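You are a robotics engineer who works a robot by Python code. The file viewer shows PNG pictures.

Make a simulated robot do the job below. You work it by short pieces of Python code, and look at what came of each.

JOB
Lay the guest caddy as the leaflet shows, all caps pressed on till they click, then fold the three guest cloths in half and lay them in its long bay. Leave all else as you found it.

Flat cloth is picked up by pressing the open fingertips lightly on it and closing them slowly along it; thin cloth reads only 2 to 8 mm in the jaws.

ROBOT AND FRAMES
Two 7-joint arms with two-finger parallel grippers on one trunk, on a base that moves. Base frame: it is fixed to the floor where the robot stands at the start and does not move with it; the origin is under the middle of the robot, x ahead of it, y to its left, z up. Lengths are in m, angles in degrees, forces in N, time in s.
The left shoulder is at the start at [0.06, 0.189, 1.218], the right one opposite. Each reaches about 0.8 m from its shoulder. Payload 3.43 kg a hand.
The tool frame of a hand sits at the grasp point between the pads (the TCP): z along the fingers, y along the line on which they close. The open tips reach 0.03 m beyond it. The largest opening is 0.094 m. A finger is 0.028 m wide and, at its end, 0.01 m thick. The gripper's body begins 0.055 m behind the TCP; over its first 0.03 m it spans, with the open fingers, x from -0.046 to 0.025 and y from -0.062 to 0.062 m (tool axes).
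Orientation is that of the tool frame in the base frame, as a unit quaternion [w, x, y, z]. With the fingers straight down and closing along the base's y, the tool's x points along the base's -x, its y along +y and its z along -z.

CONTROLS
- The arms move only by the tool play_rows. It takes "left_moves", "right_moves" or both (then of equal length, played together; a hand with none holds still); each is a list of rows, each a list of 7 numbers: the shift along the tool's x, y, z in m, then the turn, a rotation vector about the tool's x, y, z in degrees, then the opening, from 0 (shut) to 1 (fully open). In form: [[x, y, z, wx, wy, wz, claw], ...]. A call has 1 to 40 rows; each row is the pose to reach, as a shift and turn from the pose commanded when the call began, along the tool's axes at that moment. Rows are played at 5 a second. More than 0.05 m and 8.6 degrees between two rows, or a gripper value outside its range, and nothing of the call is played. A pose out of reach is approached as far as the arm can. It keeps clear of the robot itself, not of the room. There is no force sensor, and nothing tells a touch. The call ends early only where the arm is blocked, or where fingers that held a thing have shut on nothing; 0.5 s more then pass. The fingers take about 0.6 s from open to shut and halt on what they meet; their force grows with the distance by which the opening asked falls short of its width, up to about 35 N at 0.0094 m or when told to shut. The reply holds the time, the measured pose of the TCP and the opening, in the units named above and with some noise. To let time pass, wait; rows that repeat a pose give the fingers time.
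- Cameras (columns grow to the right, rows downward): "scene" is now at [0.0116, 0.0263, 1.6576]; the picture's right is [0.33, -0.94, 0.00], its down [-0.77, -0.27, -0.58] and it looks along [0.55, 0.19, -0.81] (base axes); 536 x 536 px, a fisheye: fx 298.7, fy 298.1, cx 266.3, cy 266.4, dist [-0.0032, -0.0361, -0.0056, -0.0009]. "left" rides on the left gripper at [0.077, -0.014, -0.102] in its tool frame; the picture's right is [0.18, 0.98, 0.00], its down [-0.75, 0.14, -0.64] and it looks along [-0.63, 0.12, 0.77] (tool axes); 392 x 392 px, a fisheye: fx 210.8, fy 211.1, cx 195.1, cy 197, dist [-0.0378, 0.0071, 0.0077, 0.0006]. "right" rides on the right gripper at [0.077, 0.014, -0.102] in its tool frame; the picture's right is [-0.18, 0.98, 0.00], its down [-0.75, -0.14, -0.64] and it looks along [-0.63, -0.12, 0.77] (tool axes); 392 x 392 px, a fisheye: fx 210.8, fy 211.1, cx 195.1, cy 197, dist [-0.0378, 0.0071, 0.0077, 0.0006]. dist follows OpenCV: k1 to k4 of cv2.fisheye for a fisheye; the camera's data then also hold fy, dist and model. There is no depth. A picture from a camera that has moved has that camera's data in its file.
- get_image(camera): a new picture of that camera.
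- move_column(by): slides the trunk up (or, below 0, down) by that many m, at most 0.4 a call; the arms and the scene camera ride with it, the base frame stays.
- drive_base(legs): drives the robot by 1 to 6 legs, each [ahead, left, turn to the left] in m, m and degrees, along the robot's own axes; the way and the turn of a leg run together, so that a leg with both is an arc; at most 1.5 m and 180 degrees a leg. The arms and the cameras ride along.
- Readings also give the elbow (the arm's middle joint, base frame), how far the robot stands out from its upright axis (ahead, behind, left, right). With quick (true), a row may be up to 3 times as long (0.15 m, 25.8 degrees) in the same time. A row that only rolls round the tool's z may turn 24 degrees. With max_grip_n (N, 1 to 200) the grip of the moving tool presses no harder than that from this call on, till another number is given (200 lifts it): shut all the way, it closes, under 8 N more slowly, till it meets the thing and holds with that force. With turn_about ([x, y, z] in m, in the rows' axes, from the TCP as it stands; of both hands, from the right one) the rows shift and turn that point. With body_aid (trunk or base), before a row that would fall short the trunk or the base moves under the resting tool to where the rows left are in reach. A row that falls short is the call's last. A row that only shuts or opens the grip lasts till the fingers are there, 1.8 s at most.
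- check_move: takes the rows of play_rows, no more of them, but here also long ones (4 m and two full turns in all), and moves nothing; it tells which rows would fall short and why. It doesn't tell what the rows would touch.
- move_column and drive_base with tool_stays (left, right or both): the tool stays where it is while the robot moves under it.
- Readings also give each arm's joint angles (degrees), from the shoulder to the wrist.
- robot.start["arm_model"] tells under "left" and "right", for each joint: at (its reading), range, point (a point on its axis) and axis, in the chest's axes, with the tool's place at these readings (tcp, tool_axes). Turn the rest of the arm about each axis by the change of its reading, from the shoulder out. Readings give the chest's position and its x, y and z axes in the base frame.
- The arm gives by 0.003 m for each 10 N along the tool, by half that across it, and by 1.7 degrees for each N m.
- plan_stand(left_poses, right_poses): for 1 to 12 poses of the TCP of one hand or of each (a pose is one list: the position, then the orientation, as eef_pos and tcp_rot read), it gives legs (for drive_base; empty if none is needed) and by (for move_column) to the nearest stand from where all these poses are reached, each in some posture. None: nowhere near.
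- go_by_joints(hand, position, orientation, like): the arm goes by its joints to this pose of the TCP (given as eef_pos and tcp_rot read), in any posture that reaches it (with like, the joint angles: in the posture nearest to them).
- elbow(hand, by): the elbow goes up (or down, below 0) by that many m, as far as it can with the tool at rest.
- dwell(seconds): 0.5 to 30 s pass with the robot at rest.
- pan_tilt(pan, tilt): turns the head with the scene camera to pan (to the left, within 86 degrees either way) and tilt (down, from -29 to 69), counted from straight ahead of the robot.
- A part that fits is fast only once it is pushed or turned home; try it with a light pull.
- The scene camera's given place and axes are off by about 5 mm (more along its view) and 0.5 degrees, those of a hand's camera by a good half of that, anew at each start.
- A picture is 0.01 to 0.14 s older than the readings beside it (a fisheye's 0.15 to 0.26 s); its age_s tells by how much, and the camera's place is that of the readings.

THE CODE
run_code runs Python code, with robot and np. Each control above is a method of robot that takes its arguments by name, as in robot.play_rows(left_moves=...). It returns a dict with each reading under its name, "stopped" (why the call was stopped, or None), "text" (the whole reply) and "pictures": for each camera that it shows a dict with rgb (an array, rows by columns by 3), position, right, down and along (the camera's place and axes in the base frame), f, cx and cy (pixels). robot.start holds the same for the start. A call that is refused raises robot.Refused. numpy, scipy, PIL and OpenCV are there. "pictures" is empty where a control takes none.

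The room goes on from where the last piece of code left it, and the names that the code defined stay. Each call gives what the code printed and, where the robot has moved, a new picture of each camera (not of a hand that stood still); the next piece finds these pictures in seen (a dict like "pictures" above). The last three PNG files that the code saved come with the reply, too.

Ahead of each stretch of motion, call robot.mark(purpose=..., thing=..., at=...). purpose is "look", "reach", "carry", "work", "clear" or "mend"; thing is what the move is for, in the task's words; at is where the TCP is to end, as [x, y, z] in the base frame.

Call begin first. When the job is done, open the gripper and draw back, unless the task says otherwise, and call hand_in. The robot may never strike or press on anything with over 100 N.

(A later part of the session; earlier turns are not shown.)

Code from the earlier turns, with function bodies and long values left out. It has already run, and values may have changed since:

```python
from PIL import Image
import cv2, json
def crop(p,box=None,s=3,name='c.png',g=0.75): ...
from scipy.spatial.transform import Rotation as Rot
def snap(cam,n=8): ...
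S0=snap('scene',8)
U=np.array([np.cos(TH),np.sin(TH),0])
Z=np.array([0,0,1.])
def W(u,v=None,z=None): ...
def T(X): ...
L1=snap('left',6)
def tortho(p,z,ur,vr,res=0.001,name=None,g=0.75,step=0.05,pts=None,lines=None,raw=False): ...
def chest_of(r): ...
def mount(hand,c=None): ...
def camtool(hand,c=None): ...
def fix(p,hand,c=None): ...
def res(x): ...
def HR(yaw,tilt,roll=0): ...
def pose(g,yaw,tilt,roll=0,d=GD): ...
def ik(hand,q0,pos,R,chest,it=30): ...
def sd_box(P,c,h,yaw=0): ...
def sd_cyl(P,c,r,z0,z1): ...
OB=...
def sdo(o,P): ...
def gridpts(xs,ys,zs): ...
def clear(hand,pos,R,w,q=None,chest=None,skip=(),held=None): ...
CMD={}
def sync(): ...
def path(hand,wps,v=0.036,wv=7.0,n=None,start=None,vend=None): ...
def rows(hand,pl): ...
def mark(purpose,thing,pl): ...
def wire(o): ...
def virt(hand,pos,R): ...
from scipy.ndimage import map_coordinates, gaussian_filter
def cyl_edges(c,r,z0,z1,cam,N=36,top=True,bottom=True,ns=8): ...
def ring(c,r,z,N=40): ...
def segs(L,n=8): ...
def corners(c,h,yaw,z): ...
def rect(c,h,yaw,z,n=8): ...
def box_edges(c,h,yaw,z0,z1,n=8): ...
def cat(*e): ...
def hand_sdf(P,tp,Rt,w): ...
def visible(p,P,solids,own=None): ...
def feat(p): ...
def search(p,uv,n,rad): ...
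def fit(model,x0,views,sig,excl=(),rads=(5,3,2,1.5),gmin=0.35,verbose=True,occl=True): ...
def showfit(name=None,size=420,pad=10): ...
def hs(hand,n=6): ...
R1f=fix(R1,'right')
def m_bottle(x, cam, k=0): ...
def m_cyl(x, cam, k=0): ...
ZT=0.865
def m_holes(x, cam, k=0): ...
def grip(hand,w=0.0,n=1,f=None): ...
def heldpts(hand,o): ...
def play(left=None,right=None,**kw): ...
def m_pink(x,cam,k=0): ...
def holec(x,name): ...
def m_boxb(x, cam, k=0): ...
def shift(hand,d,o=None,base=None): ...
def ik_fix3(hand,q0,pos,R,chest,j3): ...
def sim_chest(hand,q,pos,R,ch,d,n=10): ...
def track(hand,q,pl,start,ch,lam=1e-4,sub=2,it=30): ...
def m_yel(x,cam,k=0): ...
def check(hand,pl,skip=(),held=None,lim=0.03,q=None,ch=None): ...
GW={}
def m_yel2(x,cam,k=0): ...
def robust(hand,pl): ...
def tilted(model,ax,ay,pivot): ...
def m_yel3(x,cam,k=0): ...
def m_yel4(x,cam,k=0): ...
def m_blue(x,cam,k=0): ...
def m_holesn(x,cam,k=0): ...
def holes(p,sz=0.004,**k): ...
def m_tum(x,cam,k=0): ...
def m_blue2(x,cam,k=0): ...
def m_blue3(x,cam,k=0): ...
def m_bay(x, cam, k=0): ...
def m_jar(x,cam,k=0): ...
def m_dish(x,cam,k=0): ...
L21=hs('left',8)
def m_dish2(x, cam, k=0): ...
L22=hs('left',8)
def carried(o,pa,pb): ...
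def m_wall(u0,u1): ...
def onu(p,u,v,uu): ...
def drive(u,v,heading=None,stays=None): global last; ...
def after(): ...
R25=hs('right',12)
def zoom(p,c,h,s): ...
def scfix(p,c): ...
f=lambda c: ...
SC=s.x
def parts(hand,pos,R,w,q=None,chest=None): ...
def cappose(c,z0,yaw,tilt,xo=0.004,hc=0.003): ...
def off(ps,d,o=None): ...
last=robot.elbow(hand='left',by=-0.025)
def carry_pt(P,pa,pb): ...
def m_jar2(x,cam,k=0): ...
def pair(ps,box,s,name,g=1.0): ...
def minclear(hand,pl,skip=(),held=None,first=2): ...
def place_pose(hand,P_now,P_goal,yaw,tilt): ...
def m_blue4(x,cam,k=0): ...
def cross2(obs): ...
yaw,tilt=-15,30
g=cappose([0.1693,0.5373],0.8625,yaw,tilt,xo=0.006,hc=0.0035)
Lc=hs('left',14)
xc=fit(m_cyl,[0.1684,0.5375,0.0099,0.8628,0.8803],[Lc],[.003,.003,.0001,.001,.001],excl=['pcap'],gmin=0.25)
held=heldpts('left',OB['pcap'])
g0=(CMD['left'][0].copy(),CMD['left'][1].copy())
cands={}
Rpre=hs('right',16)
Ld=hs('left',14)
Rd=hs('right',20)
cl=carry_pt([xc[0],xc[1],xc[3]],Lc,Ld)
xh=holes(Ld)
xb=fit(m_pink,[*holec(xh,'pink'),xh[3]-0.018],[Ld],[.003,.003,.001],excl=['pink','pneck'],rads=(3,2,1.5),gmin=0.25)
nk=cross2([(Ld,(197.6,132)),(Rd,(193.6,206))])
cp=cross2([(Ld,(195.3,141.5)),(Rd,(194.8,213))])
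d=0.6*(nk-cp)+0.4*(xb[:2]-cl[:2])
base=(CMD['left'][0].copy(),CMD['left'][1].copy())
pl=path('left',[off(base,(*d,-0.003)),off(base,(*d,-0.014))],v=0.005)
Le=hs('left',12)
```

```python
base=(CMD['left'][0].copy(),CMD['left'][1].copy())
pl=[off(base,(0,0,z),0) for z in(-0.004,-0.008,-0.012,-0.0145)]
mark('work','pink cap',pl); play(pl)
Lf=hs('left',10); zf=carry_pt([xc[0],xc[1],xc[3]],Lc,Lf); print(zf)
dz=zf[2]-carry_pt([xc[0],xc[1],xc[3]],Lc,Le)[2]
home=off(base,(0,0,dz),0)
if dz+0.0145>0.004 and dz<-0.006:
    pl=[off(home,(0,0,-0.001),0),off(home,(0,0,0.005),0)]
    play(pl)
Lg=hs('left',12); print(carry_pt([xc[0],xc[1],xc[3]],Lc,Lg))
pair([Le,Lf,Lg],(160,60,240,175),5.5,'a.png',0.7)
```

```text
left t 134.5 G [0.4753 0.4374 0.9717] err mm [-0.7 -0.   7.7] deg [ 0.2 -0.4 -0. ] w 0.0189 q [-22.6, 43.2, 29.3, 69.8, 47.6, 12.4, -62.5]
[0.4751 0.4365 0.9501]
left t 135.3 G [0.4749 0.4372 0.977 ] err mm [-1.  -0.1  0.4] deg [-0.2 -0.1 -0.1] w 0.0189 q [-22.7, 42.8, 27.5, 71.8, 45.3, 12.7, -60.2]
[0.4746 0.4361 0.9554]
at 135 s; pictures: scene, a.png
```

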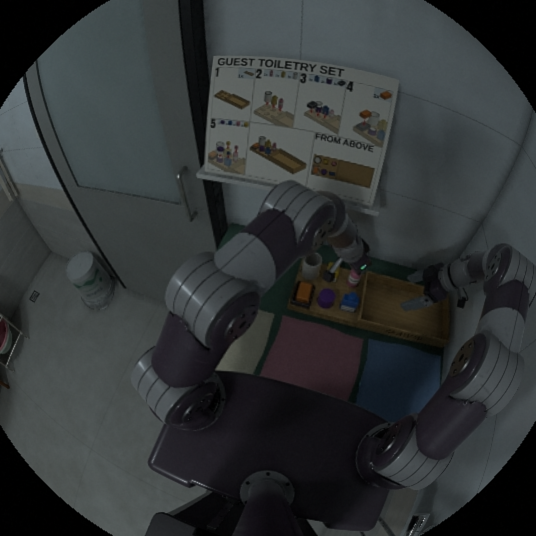

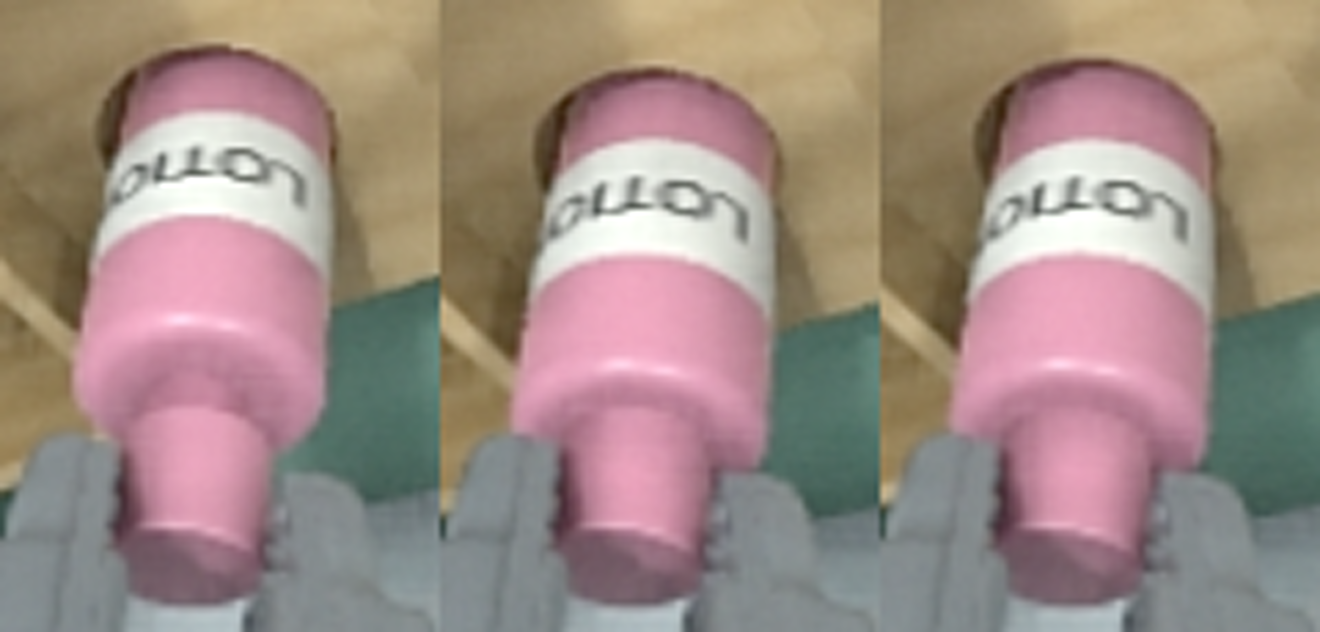

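```python
pl=[off(home,(0,0,0.002),0),off(home,(0,0,0.0),0),off(home,(0,0,0.0),0.034)]
mark('clear','pink cap',pl); play(pl); GW['left']=0
del OB['pcap']; OB['pneck'].update(r=0.01,z=[0.948,0.967])
yaw,tilt=-25,28
g=cappose([0.077,0.3115],0.864,yaw,tilt,xo=0.006,hc=0.0035); f2=np.array([-np.sin(np.radians(yaw)),np.cos(np.radians(yaw))])
pl=path('left',[shift('left',(-0.018,-0.022,0.018),0.034),(*pose((0.35,0.36,0.995),-38,29),0.036),(*pose((0.14,0.305,0.945),-28,28),0.038),off(g,(*(-f2*0.012),0.016),0.038)],v=0.036)
check('left',pl); robust('left',pl)
if minclear('left',pl,skip=['table','ycap'])>0.010:
    mark('reach','yellow cap',pl); play(pl)
    La=hs('left',12)
    xc=fit(m_cyl,[0.077,0.3115,0.0117,0.864,0.881],[La,L21,L22],[.01,.01,.002,.004,.01],excl=['ycap'],gmin=0.25,occl=False); showfit('a.png',400)
    xc1=fit(m_cyl,[0.077,0.3115,0.0117,0.864,0.881],[La],[.01,.01,.002,.0001,.01],excl=['ycap'],gmin=0.25)
```

```text
left t 136.1 G [0.4749 0.4376 0.972 ] err mm [-0.9  0.3  0.5] deg [ 0.1  0.1 -0.1] w 0.0338 q [-22.9, 43.1, 28.4, 71.1, 46.0, 12.1, -61.0]
left 14 rows; ik err 0.0000 dq 10 q [  35.    9.   90.   54.   67.   26. -120.] | finger-pneck 11@0, finger-ycap 12@12, finger-table 18@13, finger-yneck 20@1, finger-pink 21@0, finger-yellow 29@0
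  robust [([90.0, 66.0, 26.0], np.float64(0.0002), 10), ([90.0, 66.0, 26.0], np.float64(0.0003), 10), ([90.0, 66.0, 26.0], np.float64(0.0006), 11)]
left t 140.0 G [0.0704 0.3009 0.9008] err mm [-1.3  0.5  0.2] deg [-0.   0.1  0.1] w 0.0369 q [35.1, 10.5, 85.4, 59.1, 69.7, 25.3, -123.2]
[0.077  0.3114 0.0119 0.8605 0.8781] n 198 med px 0.32 sd [0.  0.1 0.  0.2 0.2]
[0.0757 0.3078 0.0119 0.864  0.8805] n 68 med px 0.23 sd [0.1 0.3 0.1 0.1 0.2]
at 140 s; pictures: scene, left, a.png
```

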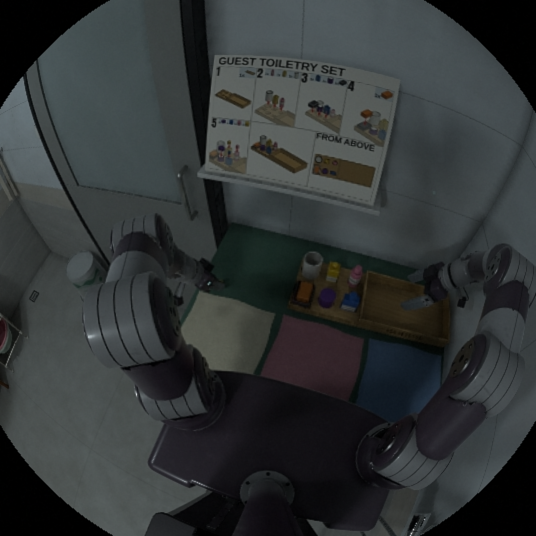

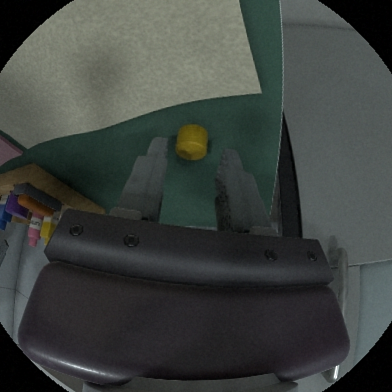

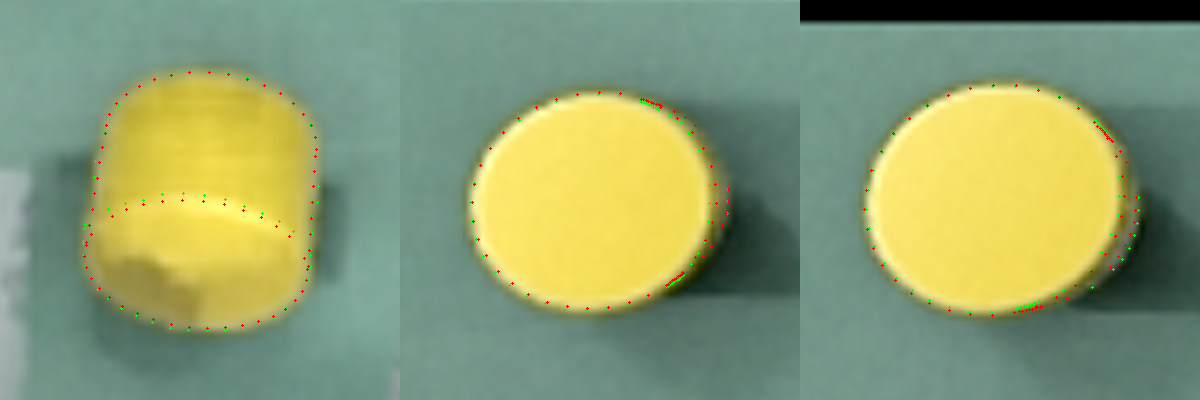

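```python
g=cappose([0.0775,0.3095],0.8625,yaw,tilt,xo=0.006,hc=0.0035)
pl=path('left',[(*g,0.033)],v=0.010)
mark('reach','yellow cap',pl); play(pl+[(*g,0.0)],max_grip_n=30); GW['left']=last['left_gripper_width']
assert 0.019<GW['left']<0.027
Lc=hs('left',14)
xc=fit(m_cyl,[0.0765,0.310,0.0116,0.8625,0.8798],[Lc],[.003,.003,.0001,.001,.001],excl=['ycap'],gmin=0.25)
OB['ycap'].update(c=list(xc[:2]),r=0.0118,z=[xc[3],xc[3]+0.0175]); held=heldpts('left',OB['ycap'])
g0=(CMD['left'][0].copy(),CMD['left'][1].copy())
for y2 in(-38,-33,-28):
    g2=place_pose('left',[xc[0],xc[1],xc[3]],[0.4065,0.4365,0.965],y2,28)
    pl=path('left',[off(g0,(0.008,0.003,0.025),0),(*pose((0.18,0.325,0.965),-25+(y2+25)*0.4,28),0),(*pose((0.34,0.37,0.998),y2,28),0),off(g2,(-0.012,-0.016,0.005),0),(*g2,0)],v=0.034)
    print(y2); check('left',pl,skip=['ycap'],held=held); robust('left',pl); cands[y2]=pl
```

```text
left t 141.6 G [0.0763 0.3097 0.8834] err mm [-1.   0.6  0.3] deg [-0.2  0.   0.1] w 0.023 q [33.4, 15.0, 85.9, 54.8, 71.5, 24.5, -123.5]
[0.0752 0.3092 0.0116 0.8618 0.8799] n 38 med px 0.18 sd [0.3 0.8 0.1 0.7 0.5]
-38
left 14 rows; ik err 0.0001 dq 10 q [-16.  38.  28.  79.  47.  13. -64.] | held-yneck 7@13, finger-yneck 12@13, held-table 14@0, wrist-ledge 18@13, finger-table 18@0, held-yellow 20@13, held-tumbler 23@11, finger-tumbler 24@11, finger-yellow 24@13, fore-ledge 26@13
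  robust [([28.0, 47.0, 13.0], np.float64(0.0002), 10), ([28.0, 47.0, 13.0], np.float64(0.0002), 10), ([28.0, 47.0, 13.0], np.float64(0.0007), 10)]
-33
left 14 rows; ik err 0.0002 dq 14 q [-17.  43.  17.  87.  49.   9. -62.] | held-yneck 7@13, finger-yneck 12@13, held-table 14@0, finger-table 18@0, held-yellow 20@13, wrist-ledge 22@13, held-tumbler 23@11, finger-tumbler 24@12, finger-yellow 24@13
  robust [([17.0, 49.0, 9.0], np.float64(0.0002), 14), ([18.0, 49.0, 9.0], np.float64(0.0003), 14), ([18.0, 50.0, 9.0], np.float64(0.0015), 13)]
-28
left 14 rows; ik err 0.0001 dq 21 q [-19.  52.  -1.  99.  51.   5. -58.] | held-yneck 7@13, finger-yneck 11@13, held-table 14@0, finger-table 18@0, held-yellow 20@13, held-tumbler 23@11, finger-tumbler 23@12, finger-yellow 24@13, wrist-ledge 26@13
  robust [([-1.0, 51.0, 5.0], np.float64(0.0002), 21), ([1.0, 52.0, 5.0], np.float64(0.0006), 20), ([5.0, 56.0, 5.0], np.float64(0.003), 17)]
at 142 s; pictures: scene, left
```

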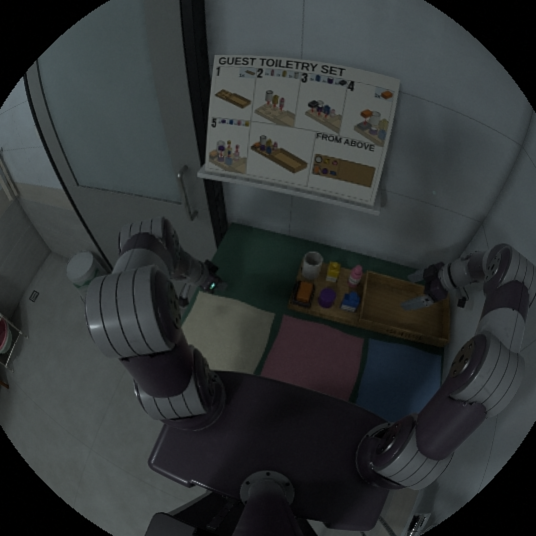

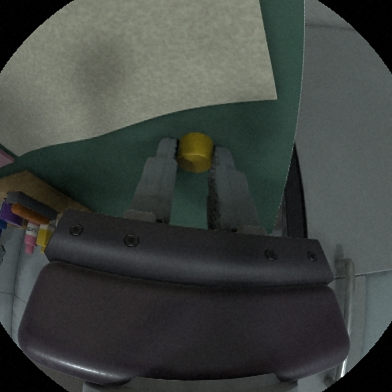

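```python
Rpre=hs('right',16)
pl=cands[-38]
mark('carry','yellow cap',pl); play(pl)
Ld=hs('left',14); Rd=hs('right',20); Rd['hands'].append(Ld['hands'][0])
cl=carry_pt([xc[0],xc[1],xc[3]],Lc,Ld); print('cap by kinematics',cl)
OB['ycap'].update(c=list(cl[:2]),z=[cl[2],cl[2]+0.0178])
xh=holes(Ld); print(holec(xh,'yellow'))
xb=fit(m_yel4,[*holec(xh,'yellow'),0,xh[3]-0.018],[Ld],[.003,.003,.03,.001],excl=['yellow','yneck'],rads=(3,2,1.5),gmin=0.25)
Image.fromarray(np.concatenate([zoom(Rpre,(206,214),20,16),zoom(Rd,(206,214),20,16)],1)).save('b.png')
Image.fromarray(zoom(Ld,(197,136),36,11)).save('a.png')
```

```text
left t 145.6 G [0.4075 0.436  0.9862] err mm [-1.1 -0.  -0.2] deg [-0.  -0.1  0.1] w 0.0229 q [-16.1, 36.4, 30.9, 76.8, 46.7, 13.2, -64.1]
cap by kinematics [0.4064 0.4358 0.9645]
[0.4055 0.3905 0.0029 0.8914] n 44 med px 0.15 sd [0.2 0.3 1.4 0.5]
[0.4053 0.4358]
[0.4048 0.4367 0.006  0.8733] n 40 med px 0.31 sd [0.3 0.5 5.5 0.6]
at 146 s; pictures: scene, left, b.png, a.png
```

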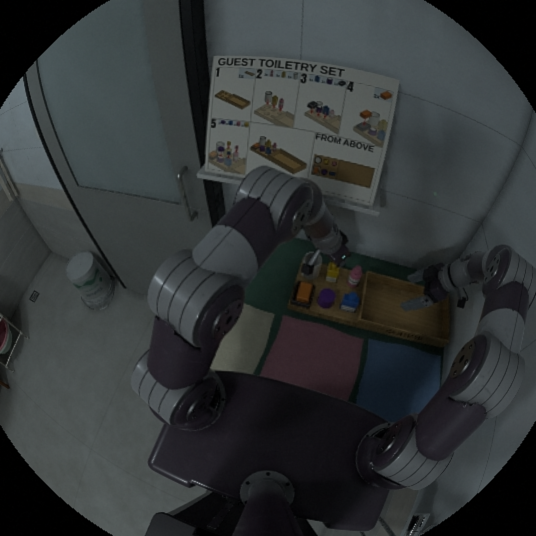

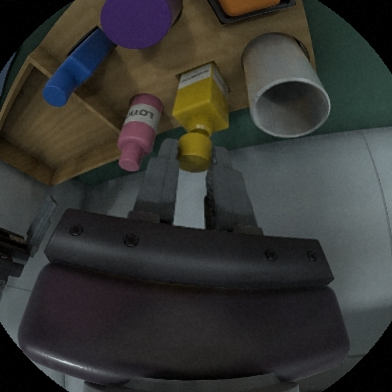

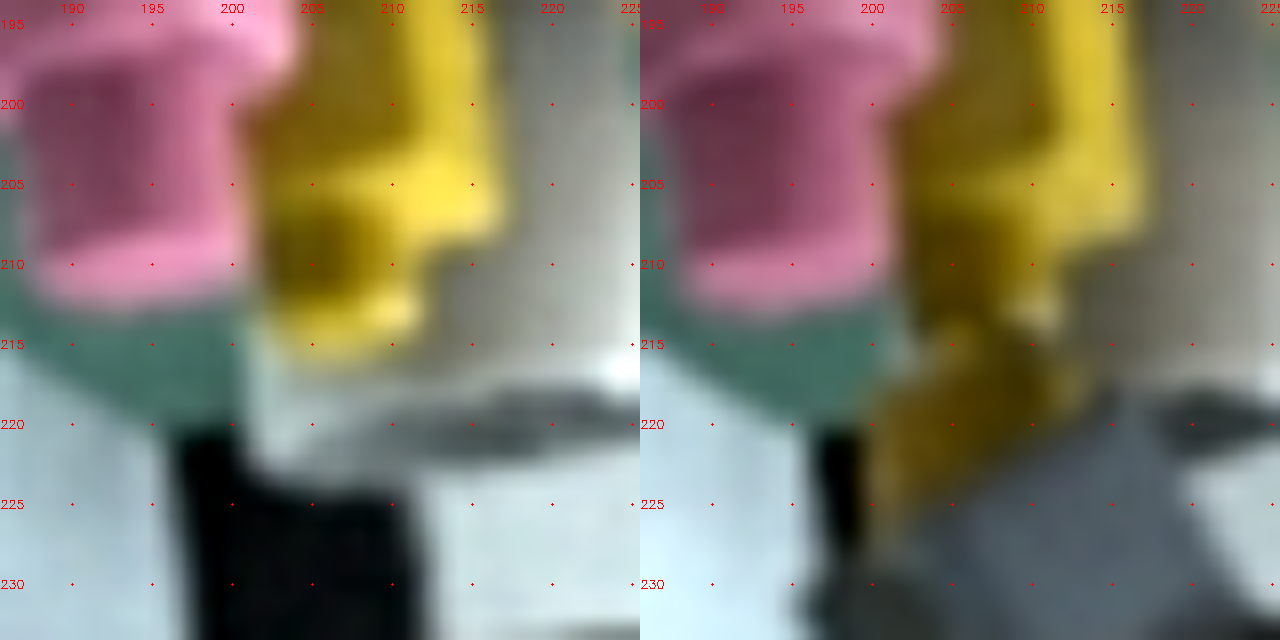

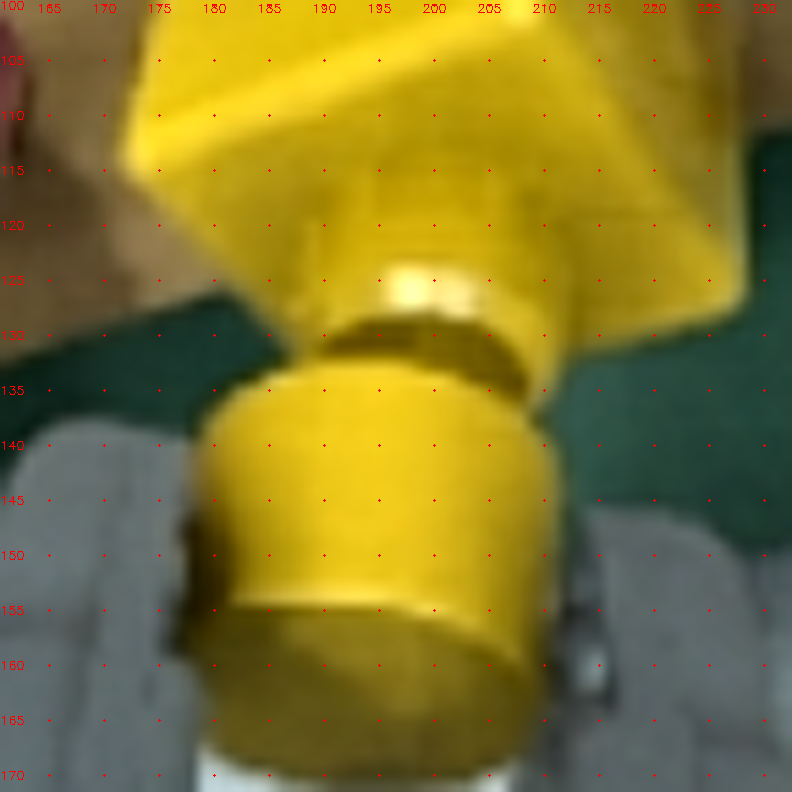

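```python
nk=cross2([(Ld,(199.2,132)),(Rd,(206.5,213))]); cp=cross2([(Ld,(194.8,142)),(Rd,(206.7,218))]); print(nk,cp,nk-cp)
d=0.6*(nk-cp)+0.4*(xb[:2]-cl[:2]); print(d)
base=(CMD['left'][0].copy(),CMD['left'][1].copy())
pl=path('left',[off(base,(*d,-0.003)),off(base,(*d,-0.0135))],v=0.005)
mark('carry','yellow cap',pl); play(pl)
Le=hs('left',12); print(carry_pt([xc[0],xc[1],xc[3]],Lc,Le))
Image.fromarray(zoom(Le,(197,136),36,10)).save('a.png')
```

```text
[0.405  0.4363] [0.4079 0.4362] [-0.0028  0.0001]
[-0.0023  0.0004]
left t 146.9 G [0.4056 0.4364 0.9729] err mm [-0.6 -0.  -0. ] deg [-0.  -0.1  0.1] w 0.0229 q [-15.8, 36.9, 33.9, 74.2, 49.5, 12.7, -67.2]
[0.4045 0.4362 0.9512]
at 147 s; pictures: scene, left, a.png
```

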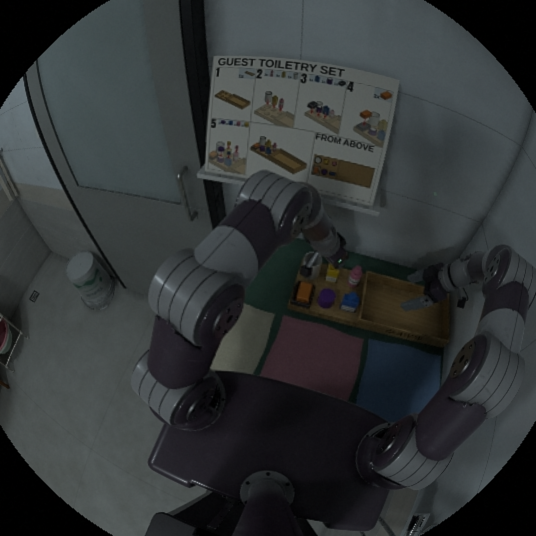

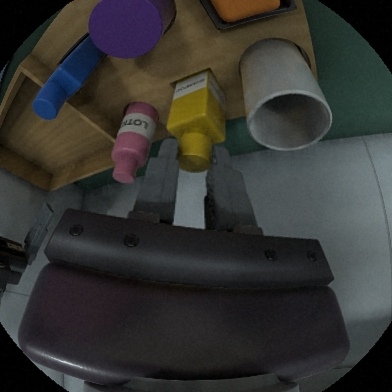

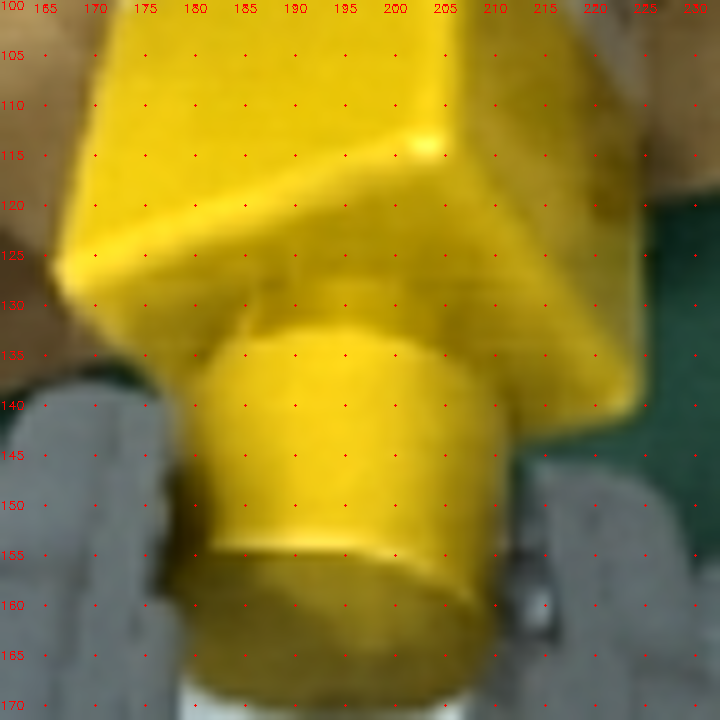

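```python
base=(CMD['left'][0].copy(),CMD['left'][1].copy())
pl=[off(base,(0,0,z),0) for z in(-0.0035,-0.007,-0.0105,-0.013)]
mark('work','yellow cap',pl); play(pl)
Lf=hs('left',10); zf=carry_pt([xc[0],xc[1],xc[3]],Lc,Lf); print(zf)
dz=zf[2]-carry_pt([xc[0],xc[1],xc[3]],Lc,Le)[2]
home=off(base,(0,0,dz),0)
if dz+0.013>0.004 and dz<-0.004:
    pl=[off(home,(0,0,-0.001),0),off(home,(0,0,0.005),0)]
    play(pl)
Lg=hs('left',12); print(carry_pt([xc[0],xc[1],xc[3]],Lc,Lg))
pair([Le,Lf,Lg],(155,60,235,175),5.5,'a.png',0.7)
```

```text
left t 148.0 G [0.4054 0.436  0.9669] err mm [-1.  -0.5  6.9] deg [ 0.2 -0.4  0. ] w 0.0229 q [-15.7, 37.3, 36.0, 71.9, 51.6, 12.7, -69.4]
[0.4044 0.4359 0.9452]
left t 148.9 G [0.4056 0.4364 0.9714] err mm [-0.6 -0.1 -0.4] deg [ 0.   0.1 -0. ] w 0.0229 q [-15.9, 37.3, 33.7, 74.1, 49.0, 12.5, -66.8]
[0.4045 0.4362 0.9497]
at 149 s; pictures: scene, a.png
```

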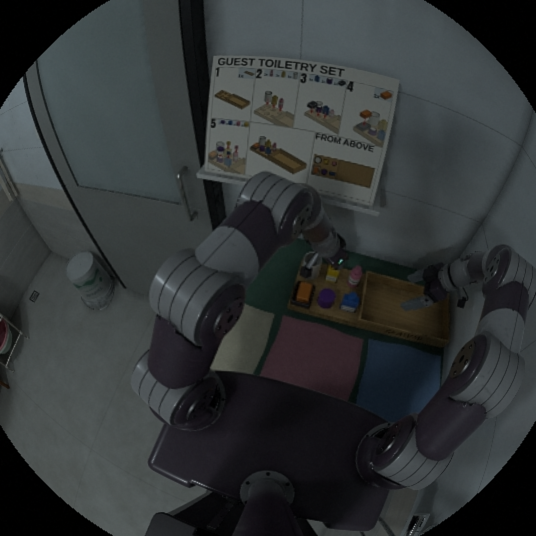

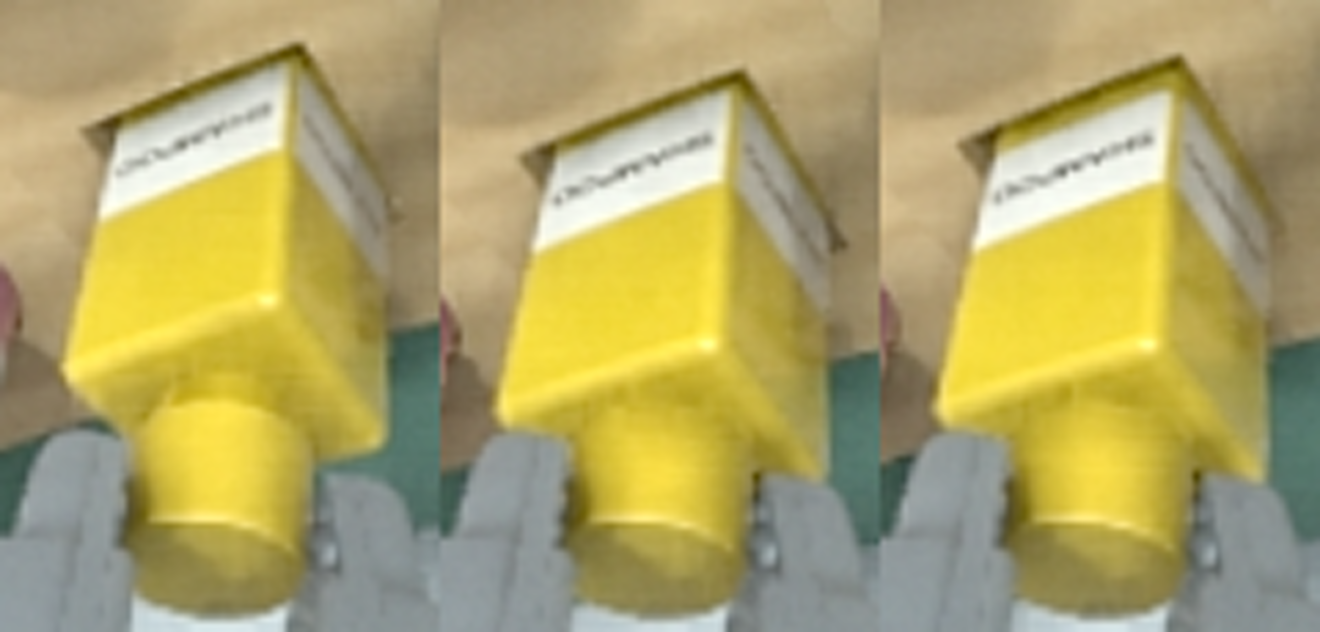

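```python
pl=[off(home,(0,0,0.002),0),off(home,(0,0,0.0),0),off(home,(0,0,0.0),0.038)]
mark('clear','yellow cap',pl); play(pl); GW['left']=0
del OB['ycap']; OB['yneck'].update(r=0.012,z=[0.945,0.962])
S5=scfix(snap('scene',10),SC)
tortho(S5,0.866,(-0.03,0.87),(-0.02,0.6),0.0007,'a.png');
def tip(u,v,z,lean=0,yaw=-90):
    R=Rot.from_rotvec(U*np.radians(lean)).as_matrix()@HR(yaw,0); return W(u,v,z)-R[:,2]*0.03,R
def chest_at(u,v,hd,z):
    return W(u,v,z),Rot.from_rotvec([0,0,np.radians(66.4+hd)]).as_matrix()
def bestq(hand,p,R,c2):
    d=c2[1].T@(p-c2[0])-[0.06,0.189 if hand=='left' else -0.189,0]; az=np.degrees(np.arctan2(d[1],d[0])); s=1 if hand=='left' else -1
    ok=[]
    for j3 in(-20,0,20,40,60,80,93):
        q,e=ik_fix3(hand,[s*az,20,j3,90,0,20,s*(-90-az)],p,R,c2,j3)
        if e<0.001: ok.append((j3,int(q[1]),int(q[3]),int(q[5])))
    return '%d..%d J2 %d J4 %d J6 %d'%(ok[0][0],ok[-1][0],*ok[len(ok)//2][1:]) if ok else 'NO'
for st_ in((0.47,-0.10,-6,1.27),(0.47,-0.09,0,1.30),(0.46,-0.11,-10,1.25)):
    c2=chest_at(*st_); print(st_)
    for n,(ul,ur,v,z,lean) in dict(blue=(0.593,0.772,0.147,0.864,0),blueup=(0.593,0.772,0.147,0.995,0),pink=(0.325,0.515,0.147,0.864,0),pinkup=(0.325,0.515,0.147,0.995,0),cream=(0.05,0.24,0.147,0.864,0),creamup=(0.05,0.24,0.147,0.995,0),bay=(0.572,0.755,0.44,0.88,0),bayup=(0.572,0.755,0.45,0.95,0),bay5=(0.572,0.755,0.44,0.88,5)).items():
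        print('  ',n,'|',bestq('left',*tip(ul,v,z,lean),c2),'|',bestq('right',*tip(ur,v,z,lean),c2))
```

```text
left t 149.7 G [0.4053 0.4373 0.9673] err mm [-0.9  0.9  0.5] deg [-0.1  0.2  0. ] w 0.038 q [-15.9, 37.8, 34.0, 73.5, 49.2, 12.5, -67.1]
(0.47, -0.1, -6, 1.27)
   blue | -20..93 J2 45 J4 86 J6 8 | -20..93 J2 43 J4 111 J6 -15
   blueup | -20..93 J2 20 J4 96 J6 22 | 20..60 J2 11 J4 123 J6 4
   pink | 0..93 J2 32 J4 109 J6 -22 | -20..93 J2 43 J4 107 J6 -10
   pinkup | 40..60 J2 -8 J4 125 J6 2 | 0..80 J2 13 J4 118 J6 8
   cream | -20..93 J2 43 J4 99 J6 -2 | -20..60 J2 65 J4 63 J6 30
   creamup | -20..80 J2 15 J4 110 J6 13 | -20..60 J2 45 J4 74 J6 40
   bay | -20..20 J2 83 J4 49 J6 47 | -20..40 J2 68 J4 51 J6 40
   bayup | -20..0 J2 74 J4 53 J6 52 | -20..40 J2 59 J4 54 J6 46
   bay5 | -20..40 J2 71 J4 43 J6 40 | -20..60 J2 65 J4 59 J6 30
(0.47, -0.09, 0, 1.3)
   blue | -20..93 J2 51 J4 79 J6 8 | -20..93 J2 51 J4 111 J6 -22
   blueup | -20..93 J2 27 J4 92 J6 20 | 20..80 J2 3 J4 114 J6 1
   pink | 0..93 J2 39 J4 102 J6 -21 | -20..93 J2 50 J4 107 J6 -18
   pinkup | 20..80 J2 2 J4 120 J6 -3 | 0..80 J2 19 J4 123 J6 -2
   cream | -20..93 J2 49 J4 95 J6 -4 | -20..60 J2 68 J4 65 J6 25
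   creamup | -20..93 J2 22 J4 109 J6 8 | -20..80 J2 38 J4 63 J6 38
   bay | -20..0 J2 92 J4 33 J6 53 | -20..60 J2 68 J4 59 J6 32
   bayup | -20..-20 J2 91 J4 53 J6 54 | -20..60 J2 58 J4 63 J6 37
   bay5 | -20..20 J2 87 J4 47 J6 41 | -20..60 J2 66 J4 66 J6 22
(0.46, -0.11, -10, 1.25)
   blue | -20..93 J2 41 J4 88 J6 10 | -20..93 J2 38 J4 109 J6 -7
   blueup | -20..93 J2 17 J4 96 J6 25 | 0..60 J2 8 J4 118 J6 12
   pink | 20..93 J2 27 J4 113 J6 -20 | -20..93 J2 38 J4 106 J6 -5
   pinkup | 40..60 J2 -15 J4 126 J6 8 | 0..60 J2 9 J4 115 J6 14
   cream | -20..93 J2 38 J4 102 J6 -1 | -20..60 J2 62 J4 64 J6 32
   creamup | -20..80 J2 11 J4 111 J6 16 | -20..60 J2 43 J4 73 J6 43
   bay | -20..20 J2 79 J4 52 J6 47 | -20..20 J2 78 J4 56 J6 45
   bayup | -20..0 J2 71 J4 55 J6 53 | -20..20 J2 70 J4 58 J6 51
   bay5 | -20..40 J2 68 J4 46 J6 41 | -20..40 J2 66 J4 51 J6 37
at 150 s; pictures: scene, left, a.png
```

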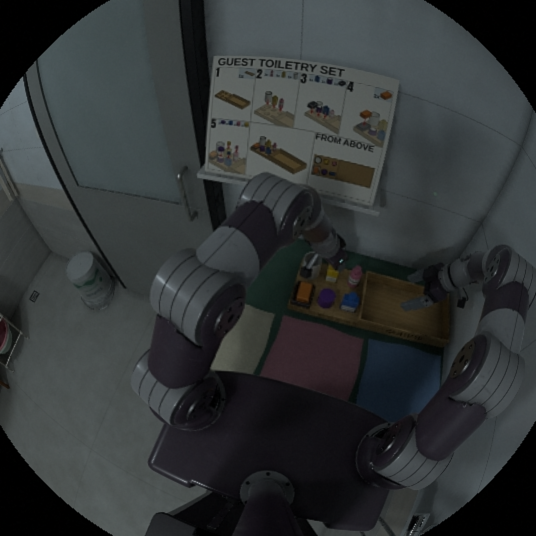

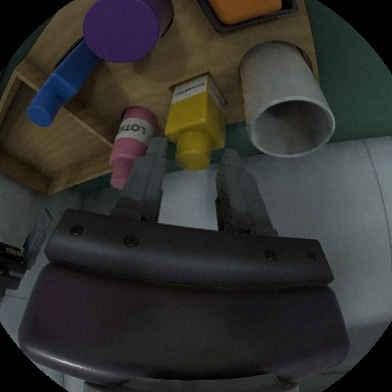

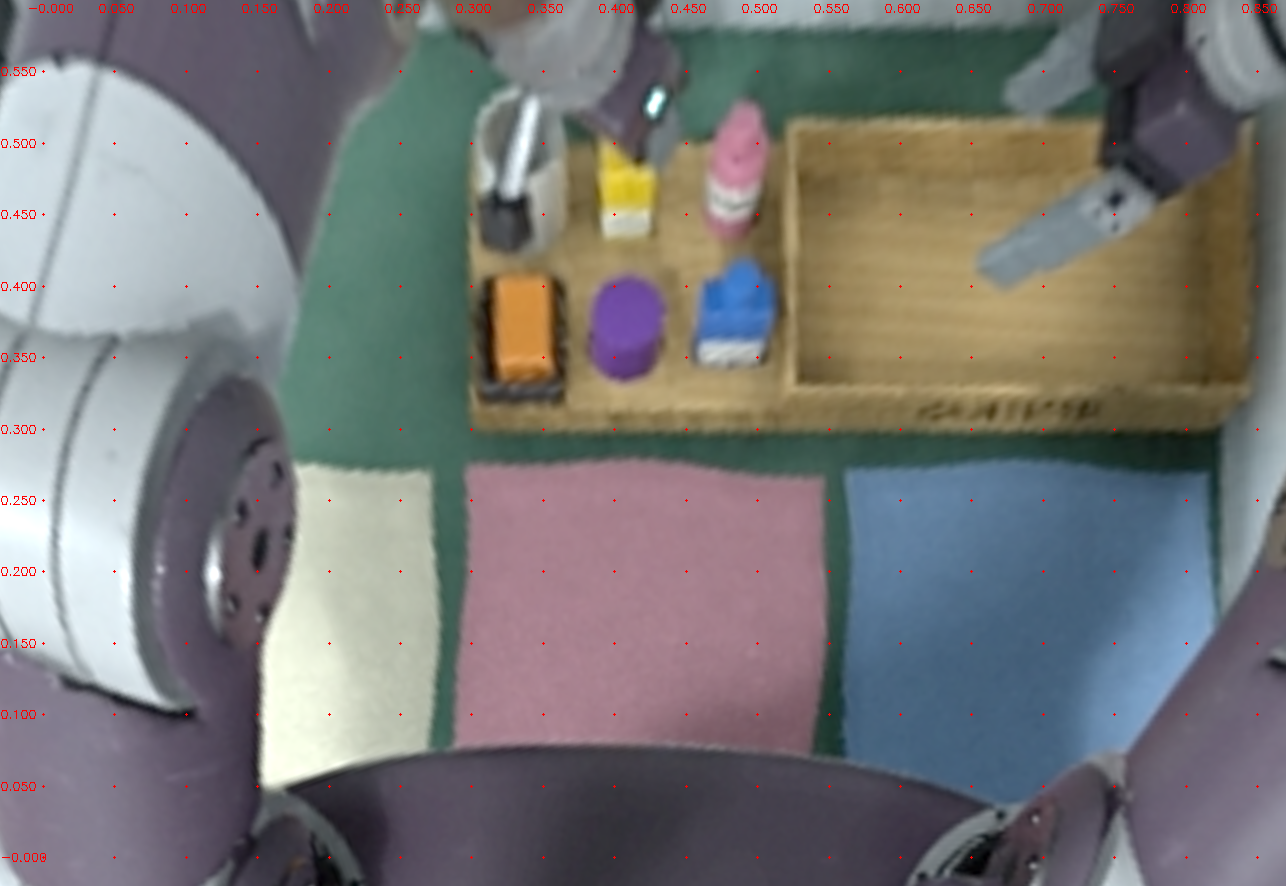

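```python
def clothmask(p,name,z,ur,vr,res=0.001):
    a=tortho(p,z,ur,vr,res,raw=True); a=gaussian_filter(np.clip(a,1,255),(1,1,0)); s=a.sum(2); r,g,b=[a[...,i]/s for i in range(3)]
    m={'pink':(r-g)>-0.02,'blue':(b-g)>0.03,'cream':((r-g)>-0.06)&((r-g)<0.015)&((g-b)>0.0)}[name]
    m=cv2.morphologyEx(m.astype(np.uint8),cv2.MORPH_OPEN,np.ones((7,7),np.uint8))
    n,lab,stt,cen=cv2.connectedComponentsWithStats(m,connectivity=4); k=1+np.argmax(stt[1:,4]); return lab==k
def outline(p,name,ur,z=0.866,vr=(0.008,0.292)):
    m=clothmask(p,name,z,ur,vr); us=np.arange(ur[0],ur[1],0.001); vs=np.arange(vr[1],vr[0],-0.001)
    out=[]
    for u in np.linspace(ur[0]+0.03,ur[1]-0.03,7):
        j=int((u-ur[0])/0.001); v=vs[m[:,j]]
        if len(v): out.append((u,v.min(),v.max(),(v.min()+v.max())/2))
    print(name,'u front back mid'); print(np.array(out).round(3).T)
    print('  sides',[(v,round(us[m[int((vr[1]-v)/0.001)]].min(),3),round(us[m[int((vr[1]-v)/0.001)]].max(),3)) for v in(0.04,0.1,0.147,0.2,0.255) if m[int((vr[1]-v)/0.001)].any()])
    return m
S0c=scfix(S0,SC); L1f=fix(L1,'left')
outline(S0c,'pink',(0.28,0.56)); outline(R1f,'pink',(0.28,0.56)); outline(S5,'pink',(0.28,0.56))
outline(S0c,'blue',(0.553,0.825)); outline(R1f,'blue',(0.553,0.825)); outline(L1f,'cream',(0.005,0.285));
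tortho(L1f,0.866,(-0.03,0.35),(-0.02,0.32),0.0005,'a.png');
def m_rw(x,cam,k=0):
    v=np.linspace(0.02,0.56,50); return np.stack([x[0]+x[1]*(v-0.3),v,np.full_like(v,ZT)],1),np.tile([0,1.,0],(50,1)),[]
for p in (R1f,S0c,R25): fit(m_rw,[0.823,0],[p],[.01,.005],rads=(2,1.5),gmin=0.5)
```

```text
pink u front back mid
[[0.31  0.347 0.383 0.42  0.457 0.493 0.53 ]
 [0.025 0.027 0.024 0.022 0.021 0.018 0.013]
 [0.277 0.276 0.279 0.281 0.277 0.271 0.269]
 [0.151 0.151 0.151 0.151 0.149 0.144 0.141]]
  sides [(0.04, np.float64(0.284), np.float64(0.537)), (0.1, np.float64(0.287), np.float64(0.543)), (0.147, np.float64(0.289), np.float64(0.55)), (0.2, np.float64(0.295), np.float64(0.55)), (0.255, np.float64(0.296), np.float64(0.548))]
pink u front back mid
[[0.31  0.347 0.383 0.42  0.457 0.493 0.53 ]
 [0.009 0.009 0.009 0.009 0.009 0.009 0.009]
 [0.277 0.277 0.279 0.28  0.276 0.27  0.268]
 [0.143 0.143 0.144 0.144 0.142 0.139 0.138]]
  sides [(0.04, np.float64(0.28), np.float64(0.559)), (0.1, np.float64(0.288), np.float64(0.541)), (0.147, np.float64(0.29), np.float64(0.547)), (0.2, np.float64(0.295), np.float64(0.547)), (0.255, np.float64(0.294), np.float64(0.546))]
pink u front back mid
[[0.31  0.347 0.383 0.42  0.457 0.493 0.53 ]
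 [0.009 0.009 0.009 0.009 0.009 0.009 0.009]
 [0.277 0.276 0.279 0.28  0.276 0.27  0.267]
 [0.143 0.142 0.144 0.144 0.142 0.139 0.138]]
  sides [(0.04, np.float64(0.28), np.float64(0.559)), (0.1, np.float64(0.287), np.float64(0.543)), (0.147, np.float64(0.29), np.float64(0.549)), (0.2, np.float64(0.296), np.float64(0.548)), (0.255, np.float64(0.296), np.float64(0.547))]
blue u front back mid
[[0.583 0.618 0.654 0.689 0.724 0.76  0.795]
 [0.021 0.024 0.023 0.022 0.023 0.021 0.015]
 [0.275 0.275 0.279 0.28  0.277 0.272 0.271]
 [0.148 0.149 0.151 0.151 0.15  0.146 0.143]]
  sides [(0.04, np.float64(0.557), np.float64(0.813)), (0.1, np.float64(0.558), np.float64(0.818)), (0.147, np.float64(0.56), np.float64(0.824)), (0.2, np.float64(0.563), np.float64(0.822)), (0.255, np.float64(0.561), np.float64(0.819))]
blue u front back mid
[[0.583 0.618 0.654 0.689 0.724 0.76  0.795]
 [0.047 0.03  0.023 0.022 0.023 0.022 0.014]
 [0.274 0.276 0.279 0.281 0.278 0.273 0.272]
 [0.16  0.153 0.151 0.151 0.15  0.147 0.143]]
  sides [(0.04, np.float64(0.598), np.float64(0.808)), (0.1, np.float64(0.557), np.float64(0.815)), (0.147, np.float64(0.558), np.float64(0.822)), (0.2, np.float64(0.563), np.float64(0.82)), (0.255, np.float64(0.561), np.float64(0.817))]
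cream u front back mid
[[0.035 0.072 0.108 0.145 0.182 0.218 0.255]
 [0.021 0.026 0.026 0.025 0.026 0.024 0.022]
 [0.272 0.273 0.187 0.214 0.255 0.271 0.27 ]
 [0.146 0.149 0.106 0.119 0.14  0.147 0.146]]
  sides [(0.04, np.float64(0.018), np.float64(0.264)), (0.1, np.float64(0.019), np.float64(0.268)), (0.147, np.float64(0.02), np.float64(0.273)), (0.2, np.float64(0.024), np.float64(0.273)), (0.255, np.float64(0.021), np.float64(0.269))]
[0.8219 0.0027] n 17 med px 0.16 sd [0.8 4.3]
[ 0.8224 -0.0043] n 27 med px 0.20 sd [0.8 3.2]
[0.8212 0.    ] n 5 med px 0.08 sd [1.5 5. ]
at 150 s; pictures: a.png
```

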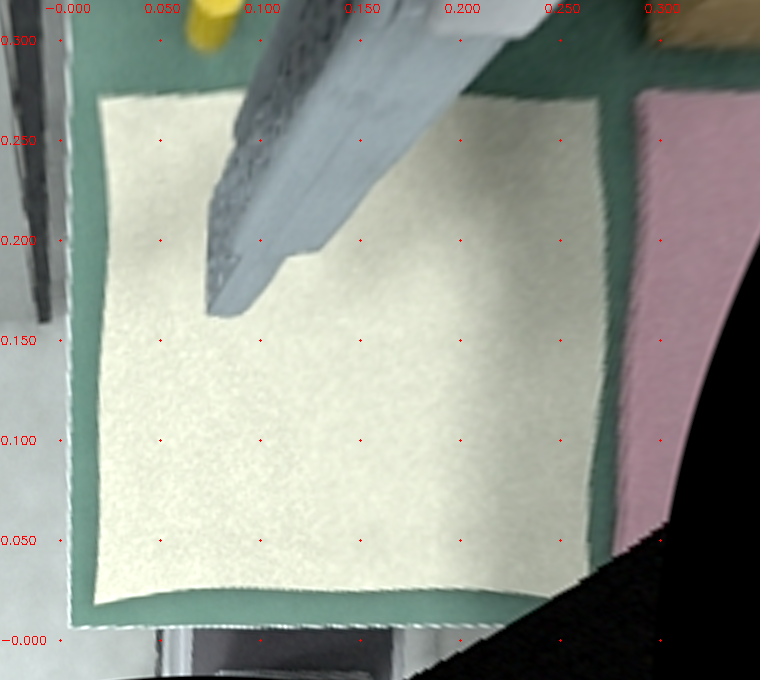

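```python
ps=scfix(snap('scene',8),SC); crop(ps,None,2,'s.png')
tortho(ps,0.866,(-0.03,0.87),(-0.05,0.55),0.001,'o.png')
print({k:v for k,v in last.items() if k not in('pictures','text')})
import os; print(sorted([f for f in os.listdir('.') if f.endswith('.png')]))
```

```text
{'stopped': None, 'time_s': 149.7, 'left_eef_pos': [0.5518, 0.3749, 0.9846], 'left_tcp_rot': [0.234, -0.237, 0.941, 0.06], 'left_gripper_width': 0.038, 'left_joint angles': [-15.9, 37.8, 34.0, 73.5, 49.2, 12.5, -67.1], 'left_elbow': [0.3459, 0.1891, 1.3701], 'right_eef_pos': [0.7537, 0.2313, 1.0074], 'right_tcp_rot': [-0.077, 0.924, -0.279, -0.249], 'right_gripper_width': 0.0914, 'right_joint angles': [18.2, 38.6, 33.4, 67.0, 38.3, 53.1, -126.5], 'right_elbow': [0.697, 0.023, 1.3679], "left joints allow a turn about the tool's z of": [130.0, -260.0], 'trunk travel left (down, up)': [-0.796, 0.194], 'robot x, y, heading': [0.3253, -0.1407, 65.0], 'stands out': [0.6, 0.26, 0.27, 0.4], 'chest position': [0.3245, -0.1387, 1.227], 'chest axes': [[0.4231, 0.9061, -0.0023], [-0.9061, 0.4231, 0.0008], [0.0017, 0.0018, 1.0]], 'head pan, tilt': [19.4, 54.4]}
['a.png', 'b.png', 'c.png', 'o.png', 's.png']
at 150 s; pictures: s.png, o.png
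```

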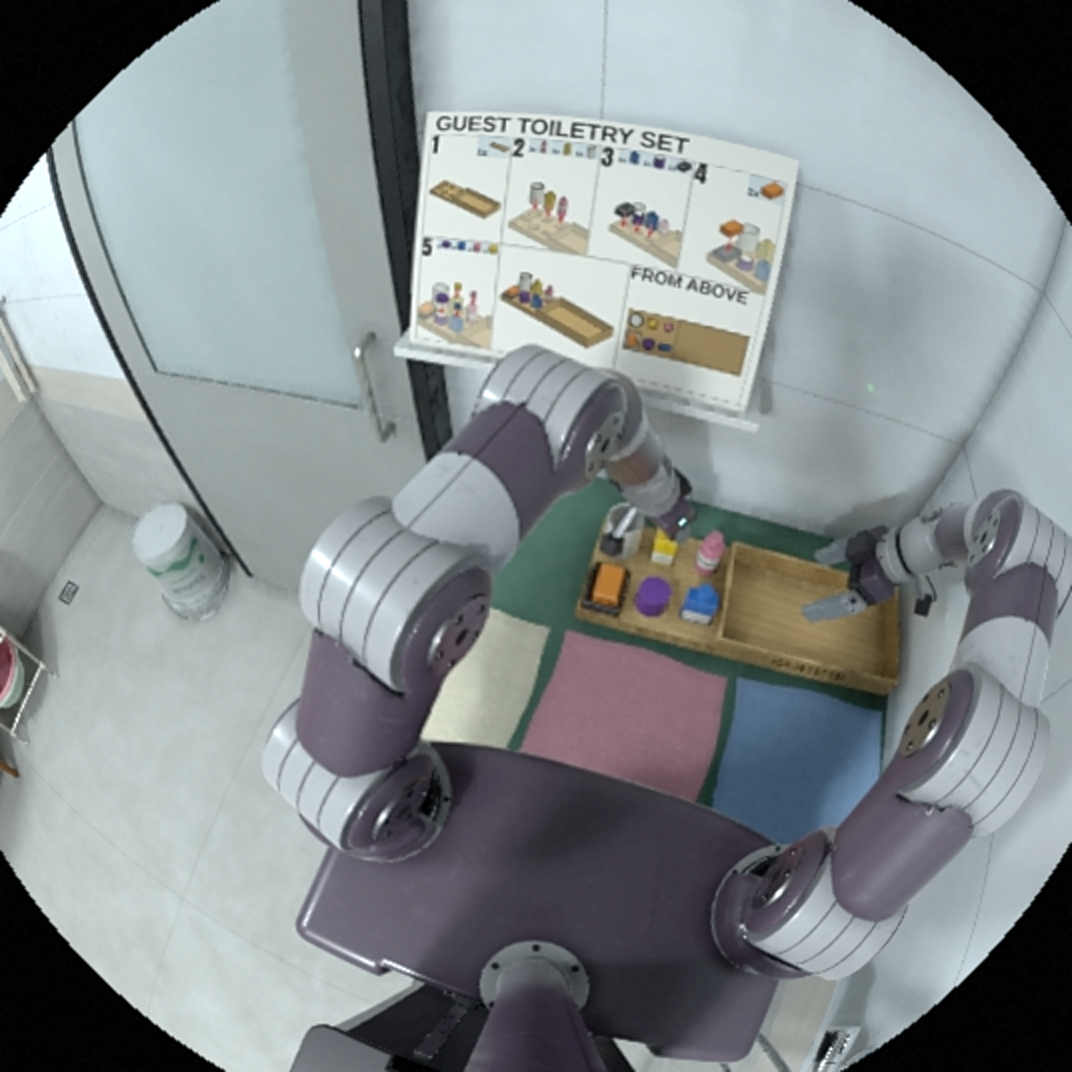

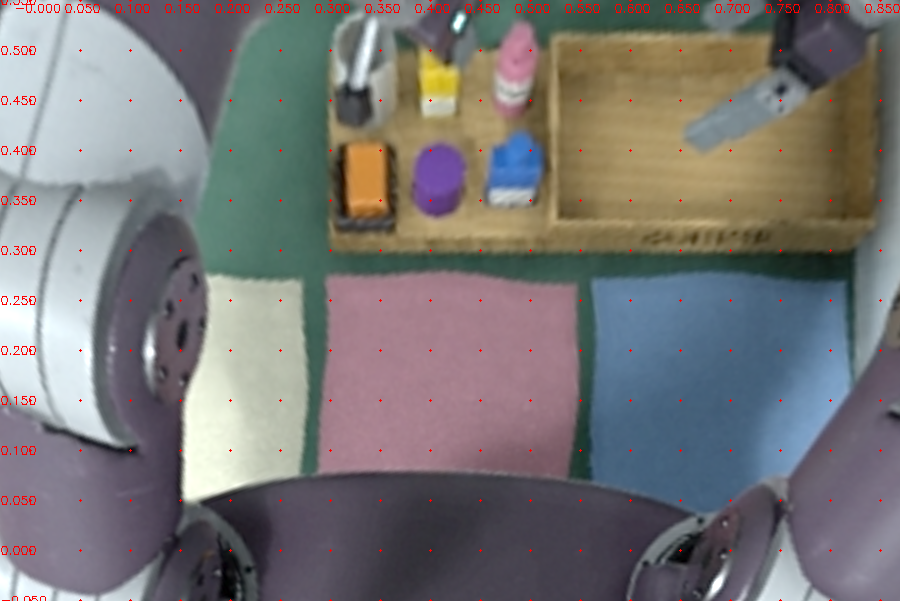

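```python
ch0=chest_of(last); print(T(ch0[0]))
ch1=chest_at(0.47,-0.105,-6,1.272)
def back(ps,c1=ch1,c0=ch0):
    # pose now that becomes ps after the ride
    A=c0[1]@c1[1].T
    return (c0[0]+A@(ps[0]-c1[0]),A@ps[1])
Lg=tip(0.314,0.151,0.985); Rg=tip(0.524,0.142,0.985)
Lb=back(Lg); Rb=back(Rg)
print(T(Lb[0]),T(Rb[0]))
def vert(ps):
    # make exactly vertical
    z=ps[1][:,2]; ax=np.cross(z,-Z); return (ps[0],Rot.from_rotvec(ax).as_matrix()@ps[1])
Lb=vert(Lb);Rb=vert(Rb)
wl=[shift('left',(-0.016,-0.022,0.022),0.045),(*pose((0.335,0.30,1.0),-58,16),0.045),(*Lb,0.045)]
wr=[(*pose((0.60,0.30,1.01),35,18),0.075),(*pose((0.54,0.21,0.995),-25,6),0.06),(*Rb,0.045)]
plr=path('right',wr); pll=path('left',wl,n=len(plr))
ql=check('left',pll,lim=0.04); qr=check('right',plr,lim=0.05)
robust('left',pll); robust('right',plr)
print(robot.check_move(left_moves=rows('left',pll),right_moves=rows('right',plr))['text'])
```

```text
[ 0.397  -0.1307  1.227 ]
[0.2209 0.1115 0.9696] [0.431  0.1192 0.9694]
left 26 rows; ik err 0.0002 dq 4 q [  -2.   -3.   60.  123.   21.    0. -104.] | finger-yneck 7@0, finger-tumbler 10@0, finger-yellow 12@0, wrist-ledge 27@0, finger-pneck 29@0, finger-pink 30@0, fore-ledge 35@0
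right 26 rows; ik err 0.0008 dq 63 q [-40.  27.  22. 130. 135.  -0. -10.] | wrist-rwall 48@0, cam-rwall 49@0
  robust [([60.0, 21.0, 0.0], np.float64(0.0002), 4), ([60.0, 21.0, 0.0], np.float64(0.0003), 4), ([60.0, 21.0, 0.0], np.float64(0.0003), 4)]
  robust [([22.0, 137.0, -0.0], np.float64(0.0005), 67), ([22.0, 137.0, -0.0], np.float64(0.0054), 30), ([22.0, 135.0, -0.0], np.float64(0.0084), 17)]
right hand would fall short: row 14 (row 14: joint 4 at its end (1 is at the shoulder); short by 0.011 m and 6.0 degrees; another posture of the arm reaches the last pose; with body_aid the robot looks for a place from which the rows are in reach)
at 150 s; pictures: scene
```

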